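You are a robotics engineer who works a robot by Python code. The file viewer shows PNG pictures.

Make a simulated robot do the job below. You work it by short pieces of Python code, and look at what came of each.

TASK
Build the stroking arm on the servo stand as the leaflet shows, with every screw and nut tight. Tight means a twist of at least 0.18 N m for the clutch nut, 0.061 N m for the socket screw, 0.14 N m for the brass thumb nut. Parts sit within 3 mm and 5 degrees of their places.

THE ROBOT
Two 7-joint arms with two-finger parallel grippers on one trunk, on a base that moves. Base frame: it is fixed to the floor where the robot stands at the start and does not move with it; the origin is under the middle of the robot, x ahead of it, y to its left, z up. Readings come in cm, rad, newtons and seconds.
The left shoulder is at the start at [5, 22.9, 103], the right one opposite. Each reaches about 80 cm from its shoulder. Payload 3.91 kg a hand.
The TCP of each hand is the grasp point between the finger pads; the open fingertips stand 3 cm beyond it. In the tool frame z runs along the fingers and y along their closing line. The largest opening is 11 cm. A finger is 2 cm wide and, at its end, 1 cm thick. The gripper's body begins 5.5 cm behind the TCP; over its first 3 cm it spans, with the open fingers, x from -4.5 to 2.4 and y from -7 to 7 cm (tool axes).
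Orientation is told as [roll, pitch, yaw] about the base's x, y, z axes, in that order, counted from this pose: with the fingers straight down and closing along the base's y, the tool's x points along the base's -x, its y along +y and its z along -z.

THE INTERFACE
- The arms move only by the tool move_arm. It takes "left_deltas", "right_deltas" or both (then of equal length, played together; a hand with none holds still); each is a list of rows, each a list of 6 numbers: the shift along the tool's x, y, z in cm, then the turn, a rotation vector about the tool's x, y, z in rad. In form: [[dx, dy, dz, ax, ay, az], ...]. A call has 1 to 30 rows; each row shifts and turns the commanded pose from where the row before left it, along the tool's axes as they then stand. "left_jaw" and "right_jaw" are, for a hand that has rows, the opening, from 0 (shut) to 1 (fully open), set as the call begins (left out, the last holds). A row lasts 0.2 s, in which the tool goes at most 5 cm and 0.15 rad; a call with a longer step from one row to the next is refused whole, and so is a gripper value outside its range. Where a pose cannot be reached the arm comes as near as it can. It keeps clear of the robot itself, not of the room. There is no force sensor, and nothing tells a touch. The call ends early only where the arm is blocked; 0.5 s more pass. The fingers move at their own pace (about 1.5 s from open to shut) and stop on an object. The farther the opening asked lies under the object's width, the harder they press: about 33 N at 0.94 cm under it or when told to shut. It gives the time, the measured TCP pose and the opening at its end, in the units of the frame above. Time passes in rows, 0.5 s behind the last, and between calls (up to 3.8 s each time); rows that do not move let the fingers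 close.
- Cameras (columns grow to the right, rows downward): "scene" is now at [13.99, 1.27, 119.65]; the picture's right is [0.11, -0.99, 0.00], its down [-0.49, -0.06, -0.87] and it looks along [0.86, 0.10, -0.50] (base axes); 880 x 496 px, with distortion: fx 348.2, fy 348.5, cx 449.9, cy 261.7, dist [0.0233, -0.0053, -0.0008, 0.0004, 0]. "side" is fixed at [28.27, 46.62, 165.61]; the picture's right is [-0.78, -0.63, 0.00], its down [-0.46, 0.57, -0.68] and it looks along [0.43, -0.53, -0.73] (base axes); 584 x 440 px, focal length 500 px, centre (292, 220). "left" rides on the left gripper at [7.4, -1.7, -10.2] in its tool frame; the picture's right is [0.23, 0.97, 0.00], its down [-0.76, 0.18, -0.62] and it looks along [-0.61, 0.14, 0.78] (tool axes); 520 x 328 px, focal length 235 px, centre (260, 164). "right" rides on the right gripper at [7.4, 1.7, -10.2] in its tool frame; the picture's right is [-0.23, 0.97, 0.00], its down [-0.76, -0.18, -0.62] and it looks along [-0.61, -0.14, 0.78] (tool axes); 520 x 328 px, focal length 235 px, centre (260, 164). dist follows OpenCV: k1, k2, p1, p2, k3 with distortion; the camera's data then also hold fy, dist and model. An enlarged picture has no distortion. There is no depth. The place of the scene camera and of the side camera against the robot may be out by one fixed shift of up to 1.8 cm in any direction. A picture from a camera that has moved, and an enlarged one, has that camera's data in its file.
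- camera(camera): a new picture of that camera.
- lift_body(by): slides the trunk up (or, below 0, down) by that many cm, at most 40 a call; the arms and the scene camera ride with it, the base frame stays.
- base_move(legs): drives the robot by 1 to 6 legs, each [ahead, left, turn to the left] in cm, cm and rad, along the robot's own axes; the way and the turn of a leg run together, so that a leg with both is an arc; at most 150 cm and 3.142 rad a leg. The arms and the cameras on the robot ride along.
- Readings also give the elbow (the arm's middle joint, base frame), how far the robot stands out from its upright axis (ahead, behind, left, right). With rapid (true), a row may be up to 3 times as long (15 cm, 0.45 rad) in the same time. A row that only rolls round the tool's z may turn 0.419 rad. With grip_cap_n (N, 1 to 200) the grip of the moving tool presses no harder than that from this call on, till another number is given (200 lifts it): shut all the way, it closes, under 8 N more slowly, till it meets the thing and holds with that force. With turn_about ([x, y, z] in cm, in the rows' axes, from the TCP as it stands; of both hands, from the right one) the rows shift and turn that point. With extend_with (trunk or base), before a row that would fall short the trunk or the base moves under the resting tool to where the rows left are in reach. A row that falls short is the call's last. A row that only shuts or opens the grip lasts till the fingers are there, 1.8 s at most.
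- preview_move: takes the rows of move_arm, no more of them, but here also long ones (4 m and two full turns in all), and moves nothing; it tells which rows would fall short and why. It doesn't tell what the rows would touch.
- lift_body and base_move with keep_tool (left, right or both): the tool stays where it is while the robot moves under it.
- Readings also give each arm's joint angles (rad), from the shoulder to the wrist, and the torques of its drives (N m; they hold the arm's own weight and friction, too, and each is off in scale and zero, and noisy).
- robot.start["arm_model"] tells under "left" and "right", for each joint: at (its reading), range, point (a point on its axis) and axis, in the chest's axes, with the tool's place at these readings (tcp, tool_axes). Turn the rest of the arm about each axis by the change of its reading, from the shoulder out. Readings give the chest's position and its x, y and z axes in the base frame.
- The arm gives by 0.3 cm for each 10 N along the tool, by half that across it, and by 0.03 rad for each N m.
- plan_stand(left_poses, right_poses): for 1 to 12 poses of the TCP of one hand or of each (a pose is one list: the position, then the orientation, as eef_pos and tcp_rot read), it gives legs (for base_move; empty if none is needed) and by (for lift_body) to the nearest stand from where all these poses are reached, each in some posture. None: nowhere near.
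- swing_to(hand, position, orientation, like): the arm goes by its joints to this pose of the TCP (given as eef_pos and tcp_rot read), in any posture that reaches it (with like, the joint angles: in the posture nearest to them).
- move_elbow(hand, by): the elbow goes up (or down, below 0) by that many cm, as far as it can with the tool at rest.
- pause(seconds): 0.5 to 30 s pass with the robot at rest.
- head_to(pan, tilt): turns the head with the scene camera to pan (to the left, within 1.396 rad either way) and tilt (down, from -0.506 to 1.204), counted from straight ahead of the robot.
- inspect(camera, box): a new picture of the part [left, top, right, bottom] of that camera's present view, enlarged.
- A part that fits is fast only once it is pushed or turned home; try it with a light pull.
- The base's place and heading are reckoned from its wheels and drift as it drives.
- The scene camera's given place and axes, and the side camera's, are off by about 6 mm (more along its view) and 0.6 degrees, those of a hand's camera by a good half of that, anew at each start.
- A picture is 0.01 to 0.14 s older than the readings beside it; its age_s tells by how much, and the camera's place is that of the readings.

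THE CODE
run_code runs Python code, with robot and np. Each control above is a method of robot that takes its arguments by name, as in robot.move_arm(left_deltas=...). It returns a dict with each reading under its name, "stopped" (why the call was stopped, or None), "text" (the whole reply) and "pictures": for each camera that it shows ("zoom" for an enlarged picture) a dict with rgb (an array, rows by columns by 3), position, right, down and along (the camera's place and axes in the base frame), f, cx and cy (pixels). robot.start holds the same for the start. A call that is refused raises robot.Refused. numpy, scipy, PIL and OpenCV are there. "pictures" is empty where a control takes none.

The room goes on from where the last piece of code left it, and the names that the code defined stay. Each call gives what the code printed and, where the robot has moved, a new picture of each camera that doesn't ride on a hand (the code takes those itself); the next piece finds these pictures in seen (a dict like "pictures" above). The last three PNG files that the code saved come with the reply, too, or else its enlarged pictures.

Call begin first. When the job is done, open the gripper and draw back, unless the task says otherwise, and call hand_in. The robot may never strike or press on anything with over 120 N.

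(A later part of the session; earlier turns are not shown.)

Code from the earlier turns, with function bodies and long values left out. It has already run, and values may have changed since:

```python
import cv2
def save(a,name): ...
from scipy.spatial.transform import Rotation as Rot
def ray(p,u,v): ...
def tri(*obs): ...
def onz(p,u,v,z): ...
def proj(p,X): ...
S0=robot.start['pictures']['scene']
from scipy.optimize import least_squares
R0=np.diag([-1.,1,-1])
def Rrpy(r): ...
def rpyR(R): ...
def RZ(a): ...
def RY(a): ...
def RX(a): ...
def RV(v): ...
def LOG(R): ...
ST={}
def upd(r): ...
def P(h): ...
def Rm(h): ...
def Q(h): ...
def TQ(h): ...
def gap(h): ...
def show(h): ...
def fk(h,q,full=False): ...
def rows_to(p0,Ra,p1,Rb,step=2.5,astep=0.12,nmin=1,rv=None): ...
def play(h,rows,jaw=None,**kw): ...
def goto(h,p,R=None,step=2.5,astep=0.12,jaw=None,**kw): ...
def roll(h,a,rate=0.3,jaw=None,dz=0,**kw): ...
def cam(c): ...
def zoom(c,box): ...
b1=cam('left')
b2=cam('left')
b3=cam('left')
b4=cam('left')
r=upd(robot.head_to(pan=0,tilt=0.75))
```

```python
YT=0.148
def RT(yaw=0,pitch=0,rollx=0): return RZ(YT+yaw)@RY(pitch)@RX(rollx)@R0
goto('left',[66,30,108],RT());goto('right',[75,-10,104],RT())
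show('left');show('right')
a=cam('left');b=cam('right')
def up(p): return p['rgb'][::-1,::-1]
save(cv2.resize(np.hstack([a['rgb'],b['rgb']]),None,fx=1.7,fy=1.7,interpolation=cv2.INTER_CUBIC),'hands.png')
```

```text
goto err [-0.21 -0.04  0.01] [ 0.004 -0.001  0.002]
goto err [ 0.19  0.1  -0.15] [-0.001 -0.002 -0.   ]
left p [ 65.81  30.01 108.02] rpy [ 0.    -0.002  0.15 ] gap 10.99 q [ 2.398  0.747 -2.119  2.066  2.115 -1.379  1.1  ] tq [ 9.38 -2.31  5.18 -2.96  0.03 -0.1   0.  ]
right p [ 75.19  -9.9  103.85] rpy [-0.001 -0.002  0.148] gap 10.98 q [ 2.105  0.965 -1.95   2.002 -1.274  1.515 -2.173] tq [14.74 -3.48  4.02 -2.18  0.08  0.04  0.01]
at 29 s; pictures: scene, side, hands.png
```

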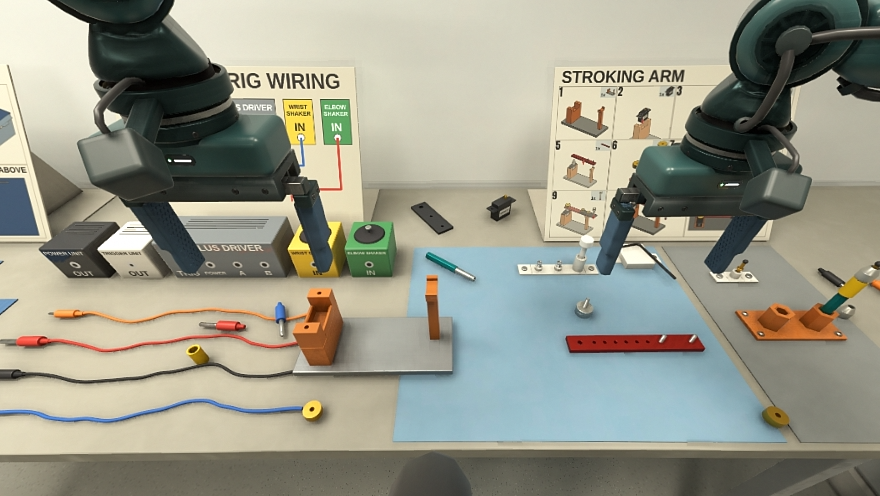

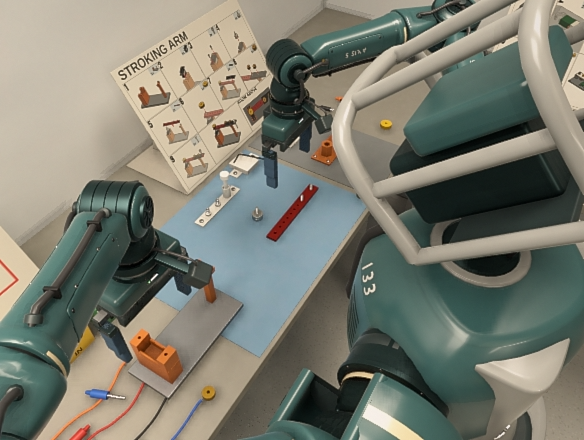

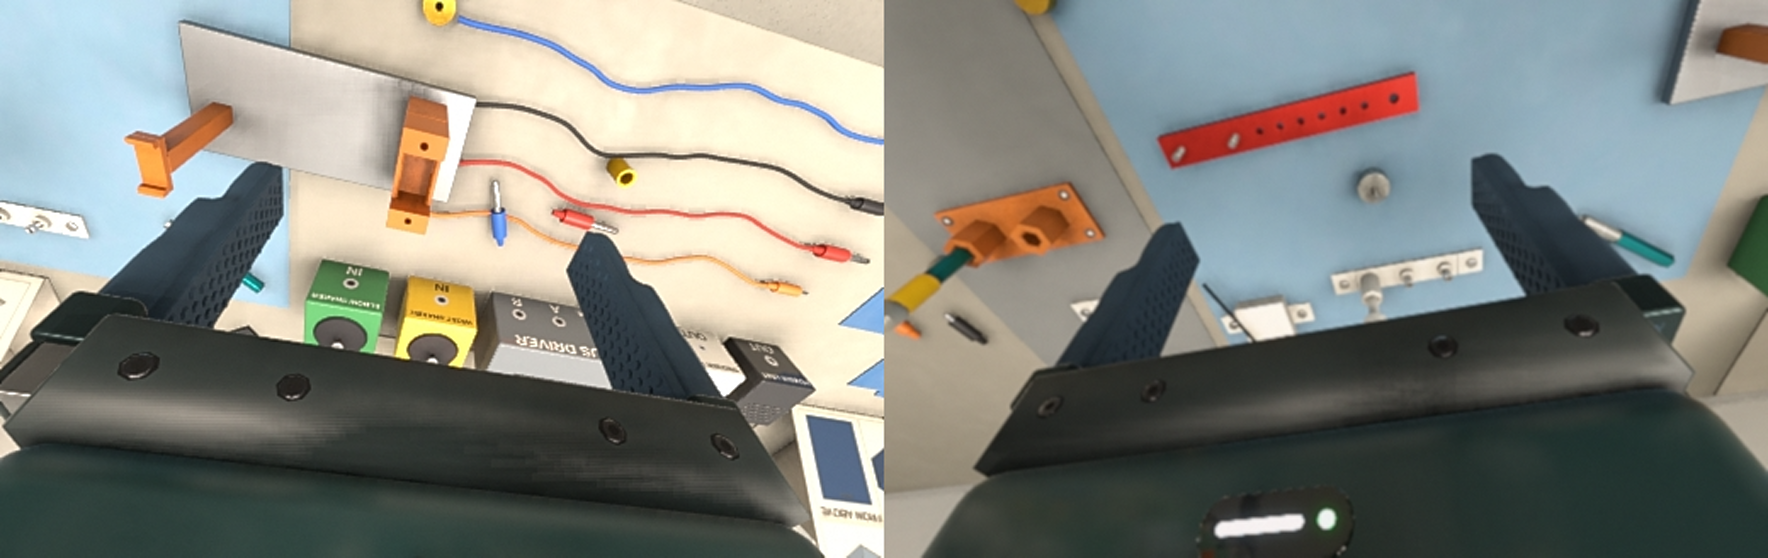

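```python
goto('left',[62,36,112],RT());goto('right',[70,-12,112],RT())
t0=ST['t']
r=upd(robot.base_move(legs=[[12,0,0]]));print(r['text'],ST['t']-t0)
r=upd(robot.head_to(pan=0,tilt=0.8))
```

```text
goto err [-0.17 -0.13 -0.03] [-0.001  0.002  0.   ]
t: 32.8
left_eef_pos: [74.01, 37.8, 111.94]
left_tcp_rot: [0.001, 0.006, 0.137]
left_finger_gap: 10.99
left_joint angles: [2.541, 0.981, -2.124, 2.11, 2.145, -1.585, 0.976]
left_joint torques: [7.92, -3.82, 5.26, -2.98, 0.06, -0.12, -0.02]
left_elbow: [52.74, 59.24, 129.64]
right_eef_pos: [81.48, -10.44, 111.99]
right_tcp_rot: [-0.001, 0.004, 0.146]
right_finger_gap: 10.98
right_joint angles: [2.302, 1.068, -1.847, 2.089, -1.086, 1.726, -2.131]
right_joint torques: [12.74, -3.62, 3.97, -2.97, 0.09, 0.12, 0.03]
right_elbow: [68.14, -36.95, 125.78]
trunk travel left (down, up): [-36.8, 13.5]
robot x, y, heading: [43.14, 9.28, 0.144]
stands out: [39.7, 29.5, 54.7, 55.7]
chest position: [43.45, 9.38, 114.84]
chest axes: [[0.9893, 0.1458, -0.0003], [-0.1458, 0.9893, 0.0], [0.0003, 0.0001, 1.0]]
head pan, tilt: [-0.002, 0.749] 1.4999999999999964
at 34 s; pictures: scene, side
```

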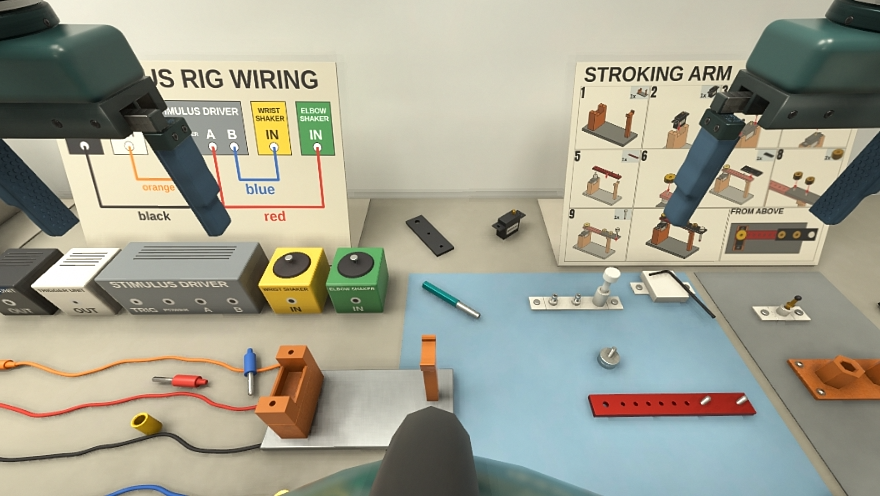

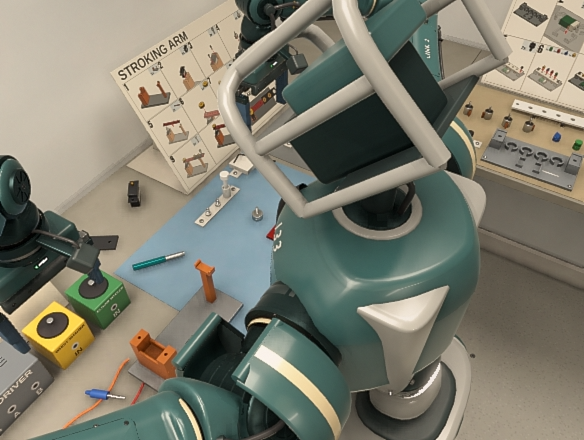

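```python
def camT(p): return np.array(p['position'],float),np.array([p['right'],p['down'],p['along']],float).T
def orth(M):
    U,s,V=np.linalg.svd(M);return U@V
CAL={'left':np.zeros(6),'right':np.zeros(6),'scene':np.zeros(6),'side':np.zeros(6)}
def fix(p,cal=None):
    # p has 'cam' and 'Rc' (axes of unzoomed camera); returns corrected dict
    c=CAL[p['cam']] if cal is None else cal
    o,R=camT(p);Rc=p['Rc'];dR=RV(Rc@c[3:]);R=dR@orth(R)
    q=dict(p);q['position']=o+Rc@c[:3];q['right'],q['down'],q['along']=R.T;return q
def cam(c):
    p=dict(robot.camera(camera=c)['pictures'][c]);p['cam']=c;p['Rc']=orth(camT(p)[1])
    if c in('left','right'): p['tcp']=(P(c),Rm(c))
    return p
def zoomat(c,X,mag=4,base=None):
    if base is None: base=cam(c)
    H,W=base['rgb'].shape[:2]
    u,v=proj(fix(base),X) if len(X)==3 else X
    w,h=W/mag/2,H/mag/2
    u=min(max(u,w),W-w);v=min(max(v,h),H-h)
    z=dict(zoom(c,[u-w,v-h,u+w,v+h]));z['cam']=c;z['Rc']=base['Rc']
    if 'tcp' in base: z['tcp']=base['tcp']
    return z
def grid(ims,n,name,scale=1):
    ims=[np.asarray(i['rgb'] if isinstance(i,dict) else i) for i in ims]
    H=max(i.shape[0] for i in ims);W=max(i.shape[1] for i in ims)
    out=np.zeros((H*int(np.ceil(len(ims)/n)),W*n,3),np.uint8)
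    for k,i in enumerate(ims): out[k//n*H:k//n*H+i.shape[0],k%n*W:k%n*W+i.shape[1]]=i
    if scale!=1: out=cv2.resize(out,None,fx=scale,fy=scale,interpolation=cv2.INTER_CUBIC)
    save(out,name)
goto('right',[76,-8,97],RT())
b=cam('right');z=zoomat('right',[74.8,-7.5,87.4],3,b)
for k in b: 
    if k not in('rgb','Rc','tcp'): print(k,np.array(b[k]).tolist(),np.array(z.get(k)).tolist())
grid([b,z],2,'a.png',1.6)
show('right')
```

```text
goto err [ 0.06  0.2  -0.16] [-0.004  0.004 -0.002]
position [68.61, -7.1, 107.13] [68.61, -7.1, 107.13]
right [0.0823, 0.9966, -0.0017] [0.0823, 0.9966, -0.0017]
down [0.7828, -0.0636, 0.6189] [0.7828, -0.0636, 0.6189]
along [0.6167, -0.0523, -0.7854] [0.6167, -0.0523, -0.7854]
f 234.8 704.5
cx 260.0 254.7
cy 164.0 431.5
age_s 0.041 0.041
cam right right
right p [76.06 -7.8  96.84] rpy [-0.003  0.004  0.146] gap 10.98 q [ 2.012  1.091 -2.009  2.435 -1.466  1.396 -1.852] tq [12.46 -1.97  3.49 -0.25  0.24  0.05 -0.04]
at 36 s; pictures: scene, side, a.png
```

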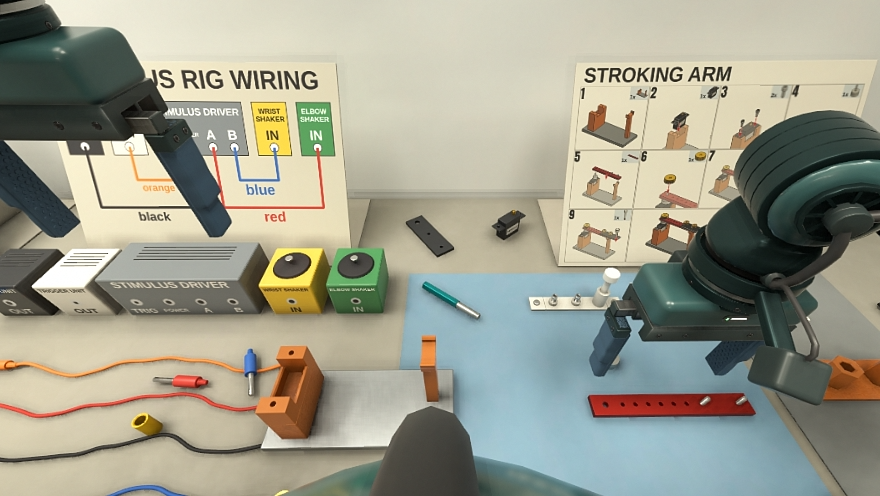

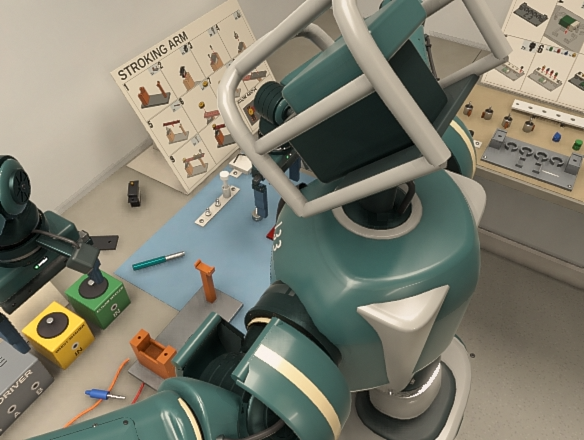

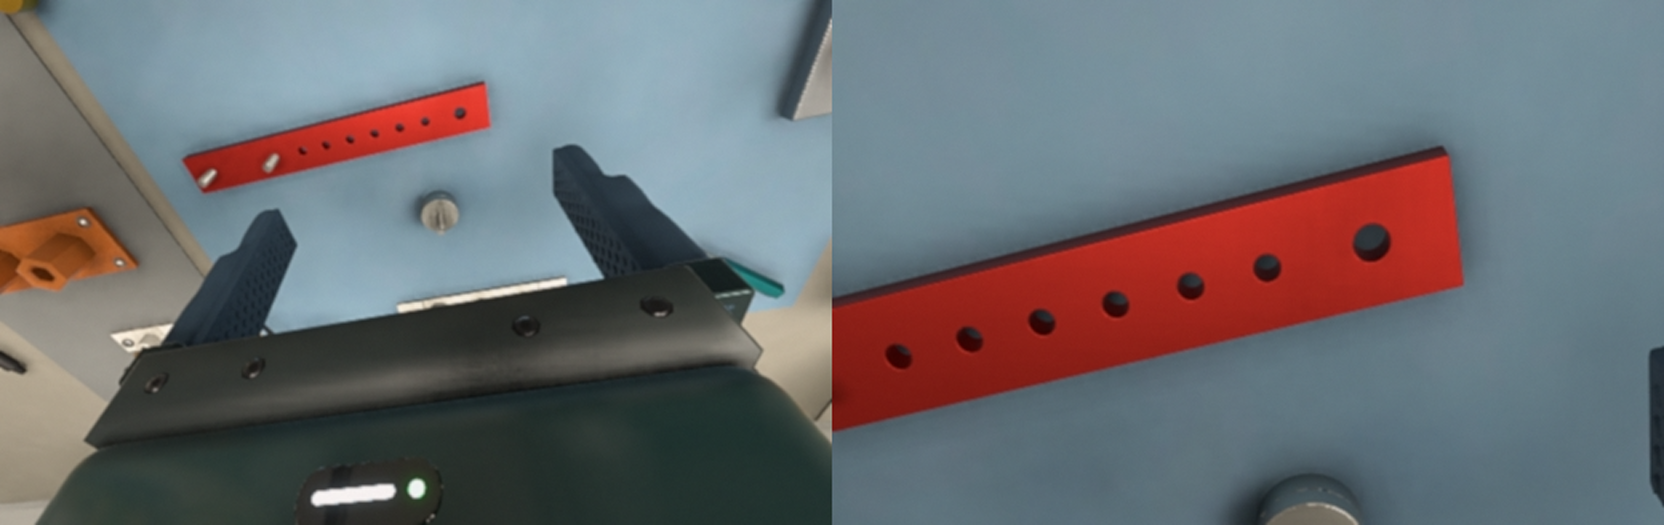

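```python
from scipy import ndimage as ndi
def blob(z,X,rad,chan=lambda a:a[...,0],dark=True,dbg=None):
    # centroid of dark blob near the projection of X; rad in cm (search)
    zf=fix(z);u,v=proj(zf,X);d=np.linalg.norm(np.array(X)-zf['position']);r=int(rad*z['f']/d)
    a=chan(z['rgb'].astype(float));H,W=a.shape
    if not dark: a=-a
    u0,v0=int(u)-r,int(v)-r
    if u0<0 or v0<0 or u0+2*r>=W or v0+2*r>=H: return None
    s=cv2.resize(a[v0:v0+2*r,u0:u0+2*r],None,fx=4,fy=4,interpolation=cv2.INTER_CUBIC)
    lo=np.percentile(s,3);hi=np.median(s);m=s<(lo+hi)/2
    lab,n=ndi.label(m);best=None
    for k in range(1,n+1):
        mk=ndi.binary_fill_holes(lab==k)
        if mk[0].any() or mk[-1].any() or mk[:,0].any() or mk[:,-1].any() or mk.sum()<100: continue
        c=np.array(ndi.center_of_mass(mk));dd=np.linalg.norm(c-4*r)
        if best is None or dd<best[0]: best=(dd,c,mk.sum())
    if best is None: return None
    return np.array([u0+(best[1][1]+.5)/4,v0+(best[1][0]+.5)/4]),2*np.sqrt(best[2]/16/np.pi)*d/z['f']
zz=z
for uv in [(1372,242),(1267,267),(899,356)]: print(onz(zz,(uv[0]-832)/1.6,uv[1]/1.6,87.3))
VR=[]
C=np.array([75.3,-8.5,87.3])
for (x,y,h,yaw,pit,rol) in [(78,-8,96.5,0,0,0),(78,-8,97,0.8,0,0),(78,-8,97,-0.8,0,0),(77,-8,97,-1.6,0,0),(76,-8,97,-2.4,0,0),(75,-8,97,-3.1,0,0),(77,-8,103,-3.1,0,0),(79,-8,103,-1.6,0,0),(77,-8,98,-0.8,-0.3,0),(75,-8,98,0,-0.4,0),(80,-8,103,0,0,0),(78,-6,98,0,0,0.3)]:
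    Rb=RT(yaw,pit,rol)
    goto('right',[x,y,h],Rb)
    b=cam('right');VR.append(zoomat('right',C,2.6,b))
grid(VR,4,'a.png',0.85)
```

```text
[74.663 -5.368 87.3  ]
[74.935 -7.18  87.3  ]
[ 75.973 -13.949  87.3  ]
goto err [-0.03 -0.08  0.24] [ 0.001 -0.003 -0.002]
goto err [ 0.04 -0.16 -0.15] [ 0.002 -0.002  0.005]
goto err [0.12 0.12 0.24] [ 0.003  0.005 -0.003]
goto err [-0.13  0.06 -0.18] [ 0.001 -0.002  0.001]
goto err [-0.08 -0.06  0.27] [ 0.    -0.004 -0.003]
goto err [-0.08  0.18 -0.13] [-0.008  0.003 -0.001]
goto err [0.29 0.08 0.25] [ 0.008  0.007 -0.025]
goto err [ 2.51 -0.1   0.2 ] [ 0.031  0.11  -0.805]
goto err [-0.23  0.14 -0.01] [0.003 0.001 0.006]
at 56 s; pictures: scene, side, a.png
```

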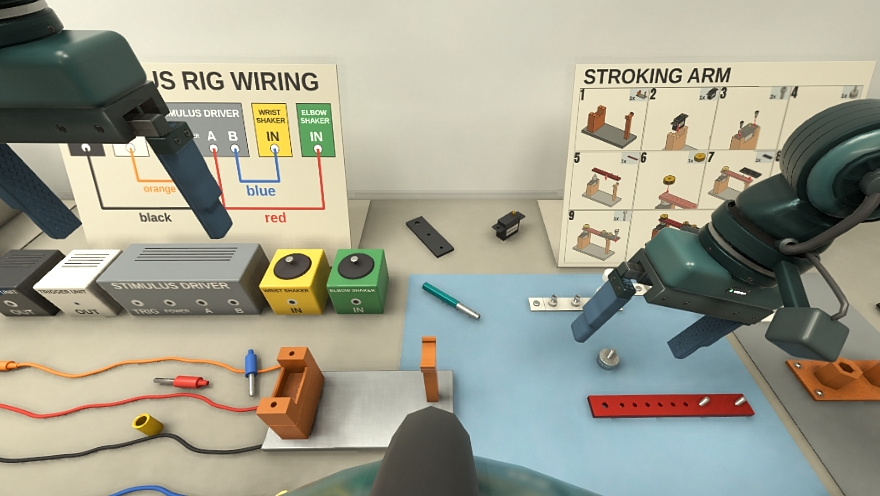

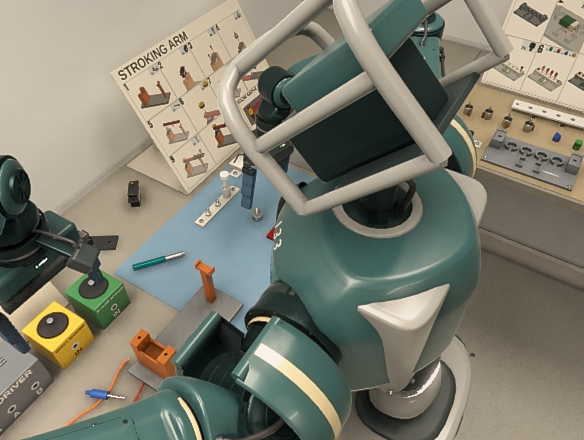

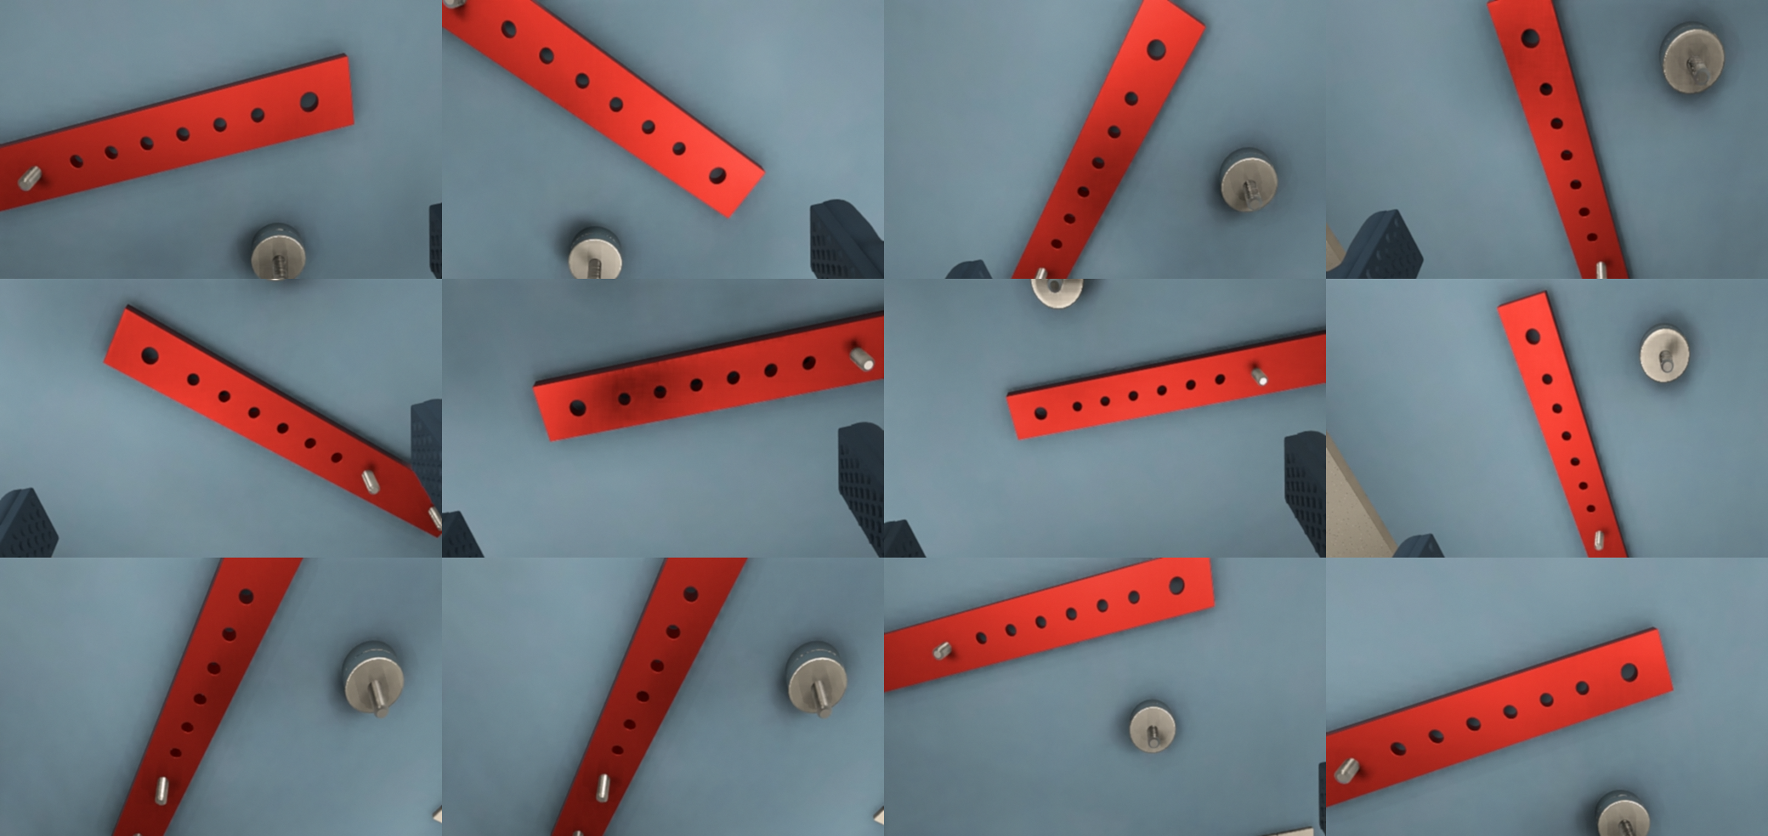

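```python
def redholes(z):
    a=cv2.resize(z['rgb'],None,fx=3,fy=3,interpolation=cv2.INTER_CUBIC).astype(float)
    red=(a[...,0]>1.6*a[...,1]+10)&(a[...,0]>50)
    lab,n=ndi.label(red);k=np.argmax(np.bincount(lab.ravel())[1:])+1;m=lab==k
    full=ndi.binary_fill_holes(m);hl=full&~m
    lab,n=ndi.label(hl);out=[]
    for k in range(1,n+1):
        mk=lab==k
        if mk.sum()<150 or a[mk].mean()>100: continue
        c=np.array(ndi.center_of_mass(mk));r=int(np.sqrt(mk.sum()/np.pi)*1.9)+6
        v0,u0=int(c[0])-r,int(c[1])-r
        if v0<0 or u0<0 or v0+2*r>a.shape[0] or u0+2*r>a.shape[1]: continue
        s=a[v0:v0+2*r,u0:u0+2*r,0];hi=np.median(s);lo=np.percentile(s,10)
        l2,n2=ndi.label(s<(hi+lo)/2);kk=l2[r,r]
        if kk==0: continue
        mm=ndi.binary_fill_holes(l2==kk);c=np.array(ndi.center_of_mass(mm))
        out.append(((u0+c[1]+.5)/3,(v0+c[0]+.5)/3,mm.sum()/9))
    return out
obs=[]
for i,z in enumerate(VR):
    hs=redholes(z);W=[onz(z,h[0],h[1],87.3) for h in hs]
    o=np.argsort([-w[1] for w in W]);print(i,len(hs),[tuple(np.round(W[j][:2],2).tolist()) for j in o])
    ids=range(7) if len(hs)==7 else range(1,7) if (len(hs)==6 and i in(8,9)) else None
    if ids is None: continue
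    for k,j in zip(ids,o): obs.append((z,k,hs[j][:2]))
def bundle(obs,X0,c0,prior=True):
    n=len(X0)
    def res(x):
        c=x[:6];X=x[6:].reshape(-1,3);r=[]
        for z,k,uv in obs:
            zf=fix(z,c);r.append((proj(zf,X[k])-uv)*np.linalg.norm(X[k]-zf['position'])/z['f'])
        r=np.concatenate(r)
        return np.r_[r,c[:3]/0.4*0.03,c[3:]/0.007*0.03]
    s=least_squares(res,np.r_[c0,np.array(X0).ravel()],loss='soft_l1',f_scale=0.05)
    return s.x[:6],s.x[6:].reshape(-1,3),s.fun[:-6].reshape(-1,2)
X0=[[74.66+0.2*k,-5.4-1.4*k,87.3] for k in range(7)]
c,X,r=bundle(obs,X0,np.zeros(6));print(c*[1,1,1,1000,1000,1000]);print(X);print(np.linalg.norm(np.diff(X,axis=0),axis=1));print('rms',r.std())
for z in VR:
    ii=[i for i,o in enumerate(obs) if o[0] is z]
    if ii: print(r[ii].mean(0),r[ii].std(0))
```

```text
0 7 [(74.91, -5.37), (75.18, -7.19), (75.38, -8.55), (75.59, -9.91), (75.79, -11.27), (76.0, -12.63), (76.2, -14.0)]
1 7 [(75.1, -5.8), (75.37, -7.6), (75.58, -8.96), (75.78, -10.31), (75.99, -11.66), (76.19, -13.01), (76.4, -14.36)]
2 5 [(74.94, -4.89), (75.21, -6.7), (75.41, -8.05), (75.62, -9.41), (75.82, -10.76)]
3 5 [(75.31, -4.73), (75.58, -6.54), (75.79, -7.9), (75.99, -9.26), (76.2, -10.62)]
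4 5 [(75.62, -4.87), (75.89, -6.69), (76.1, -8.05), (76.3, -9.41), (76.51, -10.77)]
5 7 [(75.82, -5.28), (76.1, -7.07), (76.3, -8.41), (76.51, -9.76), (76.71, -11.11), (76.92, -12.46), (77.12, -13.8)]
6 7 [(75.65, -5.3), (75.93, -7.15), (76.14, -8.53), (76.35, -9.91), (76.56, -11.3), (76.77, -12.68), (76.98, -14.06)]
7 4 [(75.4, -4.87), (75.68, -6.71), (75.88, -8.09), (76.09, -9.47)]
8 2 [(75.17, -6.73), (75.3, -8.03)]
9 3 [(75.27, -6.77), (75.42, -8.04), (75.89, -10.83)]
10 7 [(75.02, -5.39), (75.3, -7.24), (75.51, -8.63), (75.72, -10.02), (75.93, -11.41), (76.14, -12.8), (76.34, -14.19)]
11 7 [(74.92, -5.36), (75.19, -7.18), (75.4, -8.54), (75.6, -9.9), (75.81, -11.27), (76.02, -12.63), (76.22, -13.99)]
[  0.278   0.707   0.144  15.545 -10.058   3.692]
[[ 75.331  -5.284  87.083]
 [ 75.601  -7.148  87.1  ]
 [ 75.802  -8.542  87.114]
 [ 76.002  -9.934  87.126]
 [ 76.203 -11.323  87.131]
 [ 76.405 -12.711  87.133]
 [ 76.605 -14.1    87.136]]
[1.883 1.409 1.407 1.403 1.403 1.404]
rms 0.04416210586975052
[-0.063 -0.014] [0.006 0.015]
[ 0.016 -0.01 ] [0.02  0.014]
[0.047 0.023] [0.036 0.002]
[-0.057 -0.026] [0.028 0.008]
[0.071 0.011] [0.061 0.002]
[0.002 0.013] [0.005 0.008]
at 56 s; pictures: none, as the robot has not moved
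```

```python
CAL['right']=c
for it in range(2):
    obs=[]
    for z in VR:
        for k in range(7):
            b=blob(z,X[k],0.65)
            if b is not None: obs.append((z,k,b[0]))
    c,X,r=bundle(obs,X,CAL['right']);CAL['right']=c
print(len(obs),c*[1,1,1,1000,1000,1000]);print(X);print(np.linalg.norm(np.diff(X,axis=0),axis=1));print('rms',r.std())
for z in VR:
    ii=[i for i,o in enumerate(obs) if o[0] is z]
    if ii: print(len(ii),r[ii].mean(0),r[ii].std(0))
print([blob(VR[0],X[k],0.65)[1] for k in range(7)])
for z in VR:
    p,R=z['tcp'];o,Rc=camT(z);print(R.T@(o-p),LOG(R.T@orth(Rc)))
XARM=X.copy();OBSR=obs
```

```text
82 [ 0.243  0.446 -0.182  5.849 -6.783  2.157]
[[ 75.259  -5.161  86.443]
 [ 75.552  -7.086  86.483]
 [ 75.762  -8.526  86.485]
 [ 75.973  -9.967  86.487]
 [ 76.183 -11.406  86.496]
 [ 76.392 -12.845  86.497]
 [ 76.601 -14.284  86.502]]
[1.948 1.455 1.456 1.454 1.454 1.454]
rms 0.0566067400755849
7 [-0.029 -0.045] [0.011 0.012]
7 [ 0.007 -0.009] [0.012 0.009]
7 [-0.004  0.128] [0.013 0.009]
7 [0.003 0.057] [0.003 0.005]
7 [ 0.064 -0.004] [0.003 0.007]
7 [-0.002  0.024] [0.023 0.007]
7 [-0.108 -0.094] [0.01  0.008]
7 [-0.014 -0.001] [0.003 0.002]
6 [0.002 0.018] [0.008 0.001]
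6 [-0.085 -0.081] [0.004 0.012]
7 [0.096 0.024] [0.04  0.005]
7 [ 0.039 -0.012] [0.011 0.007]
[np.float64(0.7861533868023498), np.float64(0.5664744228569757), np.float64(0.5587940445830083), np.float64(0.5523885114195634), np.float64(0.5482460178250358), np.float64(0.5468436762416575), np.float64(0.5500561260162461)]
[  7.272   1.761 -10.3  ] [-0.478 -0.604  1.724]
[  7.178   1.686 -10.202] [-0.48  -0.6    1.724]
[  7.555   1.786 -10.027] [-0.477 -0.605  1.724]
[  7.463   1.865 -10.289] [-0.478 -0.604  1.724]
[  7.603   1.816 -10.132] [-0.478 -0.606  1.724]
[ 7.597  1.806 -9.978] [-0.478 -0.605  1.721]
[  7.356   1.699 -10.114] [-0.48  -0.6    1.724]
[  7.352   1.907 -10.097] [-0.477 -0.602  1.724]
[  7.268   1.759 -10.128] [-0.477 -0.602  1.723]
[  7.403   1.856 -10.22 ] [-0.479 -0.604  1.722]
[  7.325   1.804 -10.437] [-0.478 -0.604  1.724]
[  7.21    1.534 -10.257] [-0.478 -0.601  1.721]
at 56 s; pictures: none, as the robot has not moved
```

```python
goto('right',[80,-8,98],RT())
def rel(h):
    b=cam(h);o,Rc=camT(b);return Rm(h).T@(o-P(h)),o
def holepos(h='right'):
    z=zoomat(h,XARM[0],5);b=blob(z,XARM[0],0.7);return onz(fix(z),*b[0],XARM[0][2]),b[0]-[z['cx'],z['cy']]
def rep(s): print(s,ST['t'],P('right'),np.array(ST['right_tcp_rot']),*rel('right'),*holepos(),Q('right'),ST['chest position'])
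rep('moved')
for i in range(3):
    upd(robot.pause(seconds=1));rep('pause')
for i in range(3):
    play('right',[[0,0,0,0,0,0]]);rep('zero')
for i in range(4):
    play('right',[[0,0.05,0,0,0,0]]);rep('y.05')
for i in range(4):
    play('right',[[0,-0.05,0,0,0,0]]);rep('y-.05')
```

```text
goto err [ 0.13 -0.24  0.12] [-0.002  0.003 -0.002]
Traceback (most recent call last):
  File "code16", line 8, in <module>
    rep('moved')
    ~~~^^^^^^^^^
  File "code16", line 7, in rep
    def rep(s): print(s,ST['t'],P('right'),np.array(ST['right_tcp_rot']),*rel('right'),*holepos(),Q('right'),ST['chest position'])
                                                                                        ~~~~~~~^^
  File "code16", line 6, in holepos
    z=zoomat(h,XARM[0],5);b=blob(z,XARM[0],0.7);return onz(fix(z),*b[0],XARM[0][2]),b[0]-[z['cx'],z['cy']]
                                                                   ~^^^
TypeError: 'NoneType' object is not subscriptable
at 58 s; pictures: scene, side, 109_zoom.png
```

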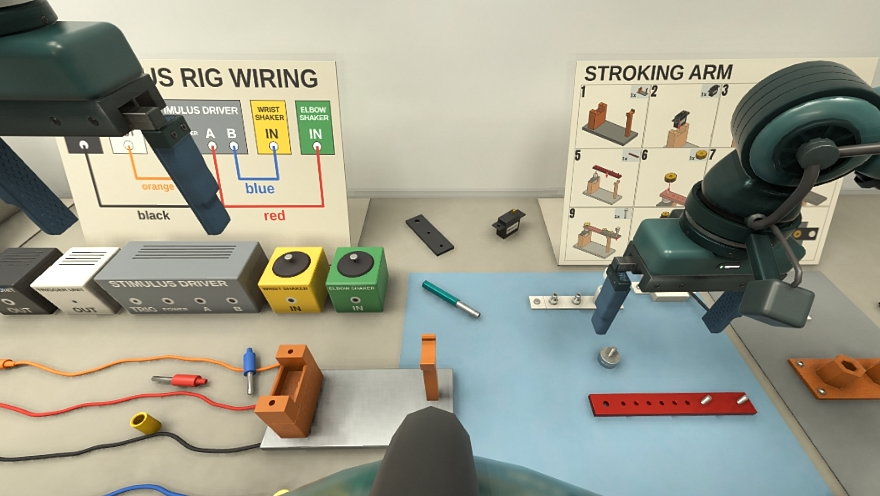

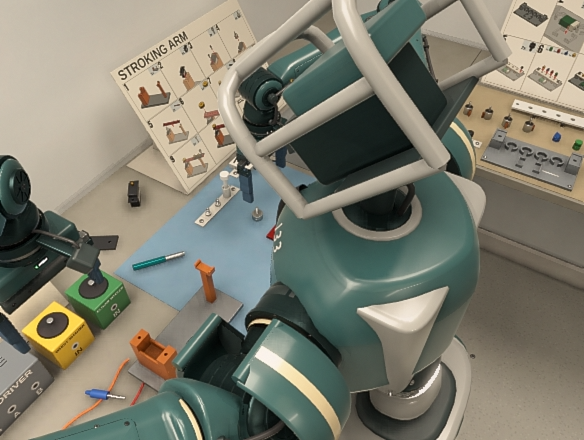

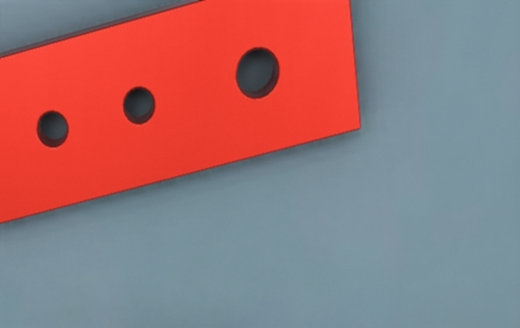

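```python
def holepos(h='right'):
    z=zoomat(h,XARM[0],5);b=blob(z,XARM[0],1.1);return onz(fix(z),*b[0],XARM[0][2]),b[0]-[z['cx'],z['cy']]
rep('moved')
for i in range(3):
    upd(robot.pause(seconds=1));rep('pause')
for i in range(3):
    play('right',[[0,0,0,0,0,0]]);rep('zero')
for i in range(4):
    play('right',[[0,0.05,0,0,0,0]]);rep('y.05')
for i in range(4):
    play('right',[[0,-0.05,0,0,0,0]]);rep('y-.05')
grid([cam('right')],1,'a.png')
```

```text
moved 57.7 [80.13 -8.24 98.12] [-0.002  0.003  0.146] [ 7.23   1.676 -9.982] [ 72.76  -7.61 108.12] [75.4   -5.199 86.443] [ 157.166 -747.03 ] [ 2.009  1.072 -1.97   2.288 -1.421  1.433 -1.979] [43.47, 9.32, 114.74]
pause 58.7 [80.06 -8.17 98.06] [0.    0.003 0.146] [  7.28    1.632 -10.238] [ 72.65  -7.61 108.32] [75.407 -5.201 86.443] [ 157.387 -739.717] [ 2.011  1.073 -1.97   2.292 -1.421  1.433 -1.977] [43.47, 9.33, 114.74]
pause 59.7 [80.06 -8.17 98.06] [0.    0.003 0.146] [  7.28    1.632 -10.238] [ 72.65  -7.61 108.32] [75.404 -5.2   86.443] [ 157.446 -739.741] [ 2.011  1.073 -1.97   2.292 -1.421  1.433 -1.977] [43.47, 9.33, 114.74]
pause 60.7 [80.06 -8.17 98.06] [0.    0.003 0.146] [  7.28    1.632 -10.238] [ 72.65  -7.61 108.32] [75.405 -5.202 86.443] [ 157.405 -739.66 ] [ 2.011  1.073 -1.97   2.292 -1.421  1.433 -1.977] [43.47, 9.33, 114.74]
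zero 61.0 [80.06 -8.17 98.06] [0.    0.003 0.146] [  7.28    1.632 -10.238] [ 72.65  -7.61 108.32] [75.405 -5.201 86.443] [ 157.427 -739.688] [ 2.011  1.073 -1.97   2.292 -1.421  1.433 -1.977] [43.47, 9.33, 114.74]
zero 61.3 [80.06 -8.17 98.06] [0.    0.003 0.146] [  7.28    1.632 -10.238] [ 72.65  -7.61 108.32] [75.404 -5.201 86.443] [ 157.434 -739.692] [ 2.011  1.073 -1.97   2.292 -1.421  1.433 -1.977] [43.47, 9.33, 114.74]
zero 61.6 [80.06 -8.17 98.06] [0.    0.003 0.146] [  7.28    1.632 -10.238] [ 72.65  -7.61 108.32] [75.405 -5.201 86.443] [ 157.455 -739.655] [ 2.011  1.073 -1.97   2.292 -1.421  1.433 -1.977] [43.47, 9.33, 114.74]
y.05 62.1 [79.91 -8.18 98.05] [-0.002  0.003  0.146] [  7.229   1.826 -10.282] [ 72.52  -7.4  108.35] [75.292 -5.077 86.443] [ 151.693 -738.609] [ 2.009  1.07  -1.97   2.292 -1.421  1.433 -1.974] [43.47, 9.33, 114.74]
y.05 62.4 [79.9  -8.17 98.05] [0.    0.003 0.146] [  7.23    1.837 -10.278] [ 72.51  -7.4  108.35] [75.284 -5.075 86.443] [ 151.47  -738.112] [ 2.009  1.07  -1.97   2.292 -1.421  1.433 -1.974] [43.47, 9.33, 114.74]
y.05 62.9 [79.99 -8.07 97.92] [-0.002  0.003  0.146] [  7.229   1.756 -10.182] [ 72.61  -7.36 108.12] [75.347 -5.169 86.443] [ 146.161 -735.239] [ 2.005  1.066 -1.97   2.292 -1.422  1.429 -1.97 ] [43.47, 9.33, 114.74]
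y.05 63.6 [80.08 -8.   98.08] [-0.002  0.003  0.146] [  7.329   1.69  -10.111] [ 72.61  -7.37 108.21] [75.337 -5.243 86.443] [ 140.272 -739.695] [ 2.005  1.063 -1.969  2.29  -1.421  1.429 -1.969] [43.47, 9.33, 114.74]
y-.05 63.8 [80.07 -8.01 98.06] [0.    0.003 0.146] [  7.329   1.71  -10.118] [ 72.6   -7.38 108.2 ] [75.352 -5.221 86.443] [ 142.17  -737.703] [ 2.005  1.065 -1.969  2.29  -1.421  1.429 -1.969] [43.47, 9.33, 114.74]
y-.05 64.1 [80.06 -8.02 98.06] [0.    0.003 0.146] [  7.328   1.72  -10.108] [ 72.59  -7.38 108.19] [75.345 -5.217 86.443] [ 142.422 -737.048] [ 2.005  1.065 -1.969  2.29  -1.421  1.429 -1.969] [43.47, 9.33, 114.74]
y-.05 64.5 [80.08 -8.09 98.  ] [0.    0.003 0.146] [  7.384   1.819 -10.198] [ 72.54  -7.36 108.22] [75.277 -5.078 86.443] [ 148.376 -738.48 ] [ 2.005  1.068 -1.969  2.29  -1.422  1.431 -1.972] [43.47, 9.32, 114.74]
y-.05 65.2 [80.06 -8.12 98.03] [-0.002  0.001  0.146] [  7.311   1.882 -10.246] [ 72.56  -7.3  108.28] [75.192 -5.091 86.443] [ 147.401 -745.126] [ 2.007  1.066 -1.969  2.288 -1.421  1.433 -1.974] [43.47, 9.33, 114.74]
at 65 s; pictures: scene, side, a.png
```

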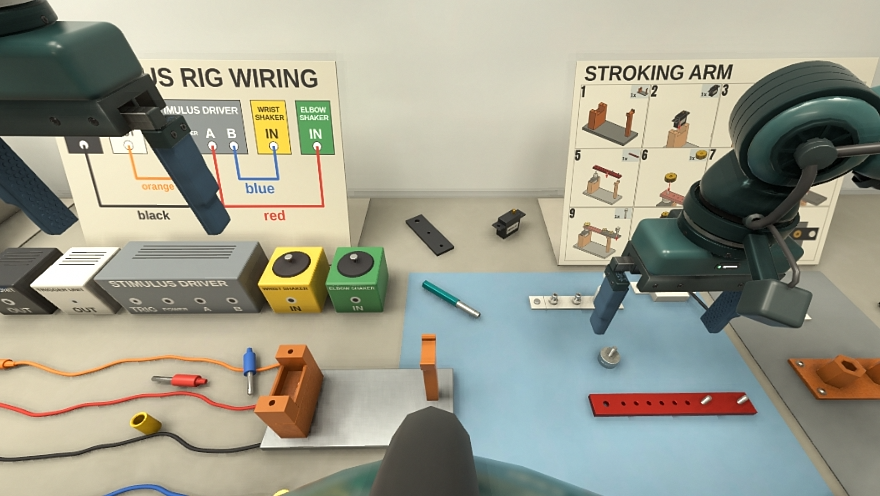

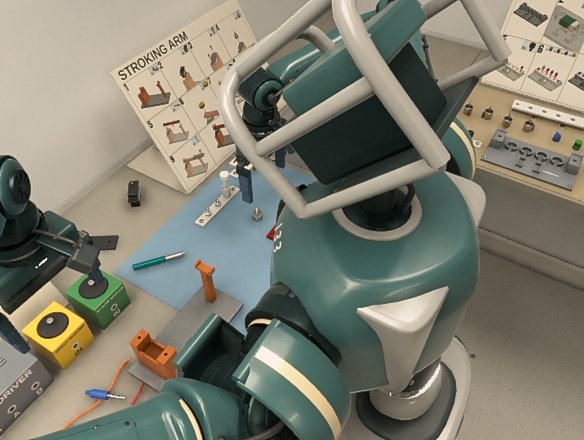

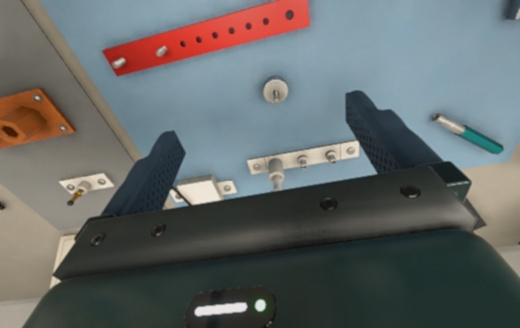

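```python
CMD={h:[P(h),Rm(h)] for h in('left','right')};NS={'left':1,'right':1};LOGS=[]
MOUNT={}
for h,zs in (('right',VR),):
    MOUNT[h]=(np.array([7.4,1.7,-10.2]),Rot.from_matrix([z['tcp'][1].T@orth(camT(z)[1]) for z in zs]).mean().as_matrix())
Rr=MOUNT['right'][1];My=np.diag([1,-1,1.])
MOUNT['left']=(np.array([7.4,-1.7,-10.2]),My@Rr@np.diag([-1,1,1.]))
print(MOUNT)
def resync(h): CMD[h]=[P(h),Rm(h)];NS[h]=1
def fkw(h):
    p,R=fk(h,Q(h));C=orth(np.array(ST['chest axes']).T);return np.array(ST['chest position'])+C@p,C@R
def play(h,rows,jaw=None,free=True,**kw):
    r=None
    for i in range(0,len(rows),30):
        rr=[[float(x) for x in w] for w in rows[i:i+30]]
        a={h+'_deltas':rr}
        if jaw is not None: a[h+'_jaw']=float(jaw)
        r=upd(robot.move_arm(**a,**kw))
        p,R=CMD[h]
        for w in rr: p=p+R@np.array(w[:3]);R=R@RV(w[3:])
        CMD[h]=[p,orth(R)]
        extra=[l for l in r['text'].split('\n') if not any(l.startswith(k) for k in('t:','left_','right_','trunk travel','robot x','stands out','chest','head pan','left joints allow','right joints allow'))]
        if extra: print('TEXT:',extra)
        e=P(h)-p;ea=LOG(Rm(h)@R.T)
        LOGS.append((h,ST['t'],P(h),Rm(h),p.copy(),R.copy(),Q(h),TQ(h),fkw(h),free))
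        if r.get('stopped') or (extra and (np.linalg.norm(e)>0.5 or np.linalg.norm(ea)>0.03)):
            print('resync',e,ea);resync(h);r['short']=True;break
        if free:
            if np.linalg.norm(e)>0.45 or np.linalg.norm(ea)>0.03: print('large dev',h,e,ea)
            else:
                NS[h]+=1;g=max(1/NS[h],0.1);CMD[h]=[p+g*e,RV(g*ea)@CMD[h][1]]
    return r
def goto(h,p,R=None,step=2.5,astep=0.12,jaw=None,free=True,nmin=1,tail=1,**kw):
    if R is None: R=CMD[h][1]
    rows=rows_to(*CMD[h],p,R,step,astep,nmin)+[[0]*6]*tail
    return play(h,rows,jaw,free,**kw)
def shift(h,d,**kw): return goto(h,CMD[h][0]+np.array(d,float),**kw)
def roll(h,a,rate=0.3,jaw=None,dz=0,free=True,tail=1,**kw):
    n=max(1,int(np.ceil(abs(a)/rate)))
    return play(h,[[0,0,dz/n,0,0,a/n]]*n+[[0]*6]*tail,jaw,free,**kw)
def cam(c):
    p=dict(robot.camera(camera=c)['pictures'][c]);p['cam']=c;p['Rc']=orth(camT(p)[1])
    if c in('left','right'): p['tcp']=(P(c),Rm(c));p['cmd']=tuple(CMD[c]);p['fk']=fkw(c)
    return p
def zoomat(c,X,mag=4,base=None):
    if base is None: base=cam(c)
    H,W=base['rgb'].shape[:2]
    u,v=proj(fix(base),X) if len(X)==3 else X
    w,h=W/mag/2,H/mag/2
    u=min(max(u,w),W-w);v=min(max(v,h),H-h)
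    z=dict(zoom(c,[u-w,v-h,u+w,v+h]));z['cam']=c;z['Rc']=base['Rc']
    for k in('tcp','cmd','fk'):
        if k in base: z[k]=base[k]
    return z
VR2=[]
C=XARM[2]
for (x,y,h,yaw,pit,rol) in [(79,-8,96.5,0,0,0),(79,-3,96.5,0.6,0,0),(78,-13,97,0.3,0,0),(83,-8,102,-0.4,0,0),(79,-9,97,-0.9,0,0),(78,-9,97,-1.6,0,0),(82,-9,97,-1.6,0,0),(77,-9,97,-2.3,0,0),(77,-8,96.5,-3.1,0,0),(77,-3,97,-3.1,0,0),(77,-13,97,-3.1,0,0),(77,-7,97,-3.8,0,0),(78,-6,97,-4.4,0,0),(80,-8,108,-3.1,0.3,0),(80,-8,108,-1.6,0,0),(82,-8,108,0,0,0),(80,-9,98,0,0,0.3),(80,-8,98,0,-0.25,0)]:
    y0=rpyR(CMD['right'][1])[2]
    Rb=RT(yaw,pit,rol)
    r=goto('right',[x,y,h],Rb)
    b=cam('right');VR2.append(zoomat('right',C,2.6,b))
    print(P('right')-CMD['right'][0],fkw('right')[0]-CMD['right'][0],camT(b)[0]-CMD['right'][1]@MOUNT['right'][0]-CMD['right'][0])
grid(VR2,5,'a.png',0.65)
```

```text
{'right': (array([  7.4,   1.7, -10.2]), array([[-0.227, -0.761, -0.607],
       [ 0.974, -0.177, -0.142],
       [ 0.   , -0.623,  0.782]])), 'left': (array([  7.4,  -1.7, -10.2]), array([[ 0.227, -0.761, -0.607],
       [ 0.974,  0.177,  0.142],
       [-0.   , -0.623,  0.782]]))}
[-0.025  0.005 -0.05 ] [ 0.075 -0.033  0.048] [ 0.101  0.056 -0.032]
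[ 0.027 -0.133  0.067] [ 0.025 -0.099 -0.003] [0.088 0.116 0.035]
[ 0.037  0.053 -0.052] [ 0.083  0.016 -0.034] [ 0.318 -0.021 -0.063]
[0.048 0.016 0.12 ] [ 0.01  -0.1    0.071] [0.361 0.043 0.125]
[ 0.025  0.075 -0.017] [ 0.078 -0.111 -0.009] [ 0.208  0.067 -0.04 ]
[ 0.163 -0.163  0.   ] [ 0.09  -0.137  0.032] [ 0.281 -0.151 -0.001]
[ 0.114 -0.026  0.053] [ 0.038 -0.137 -0.027] [0.154 0.045 0.042]
[ 0.036 -0.062  0.142] [ 0.094 -0.143  0.03 ] [ 0.227 -0.03   0.078]
[0.036 0.054 0.117] [ 0.059 -0.04   0.116] [0.061 0.007 0.085]
[ 0.018 -0.045  0.09 ] [ 0.079 -0.198 -0.049] [ 0.072 -0.108  0.089]
[-0.099  0.     0.09 ] [-0.085 -0.036  0.02 ] [ 0.076 -0.171  0.048]
[0.009 0.009 0.018] [ 0.152  0.088 -0.027] [0.142 0.051 0.03 ]
[0.153 0.036 0.045] [-0.009  0.025  0.097] [0.19  0.034 0.097]
[0.117 0.    0.045] [-0.007 -0.061 -0.006] [ 0.198 -0.018  0.042]
[ 0.063  0.036 -0.018] [-0.025 -0.026  0.096] [ 0.18  -0.006  0.034]
[ 0.09 -0.    0.09] [ 0.065 -0.085  0.024] [0.205 0.024 0.007]
[-0.243  0.027 -0.162] [-0.096 -0.081 -0.059] [-0.083 -0.003 -0.254]
[-0.081  0.027  0.072] [-0.046  0.032  0.161] [0.049 0.035 0.022]
at 96 s; pictures: scene, side, a.png
```

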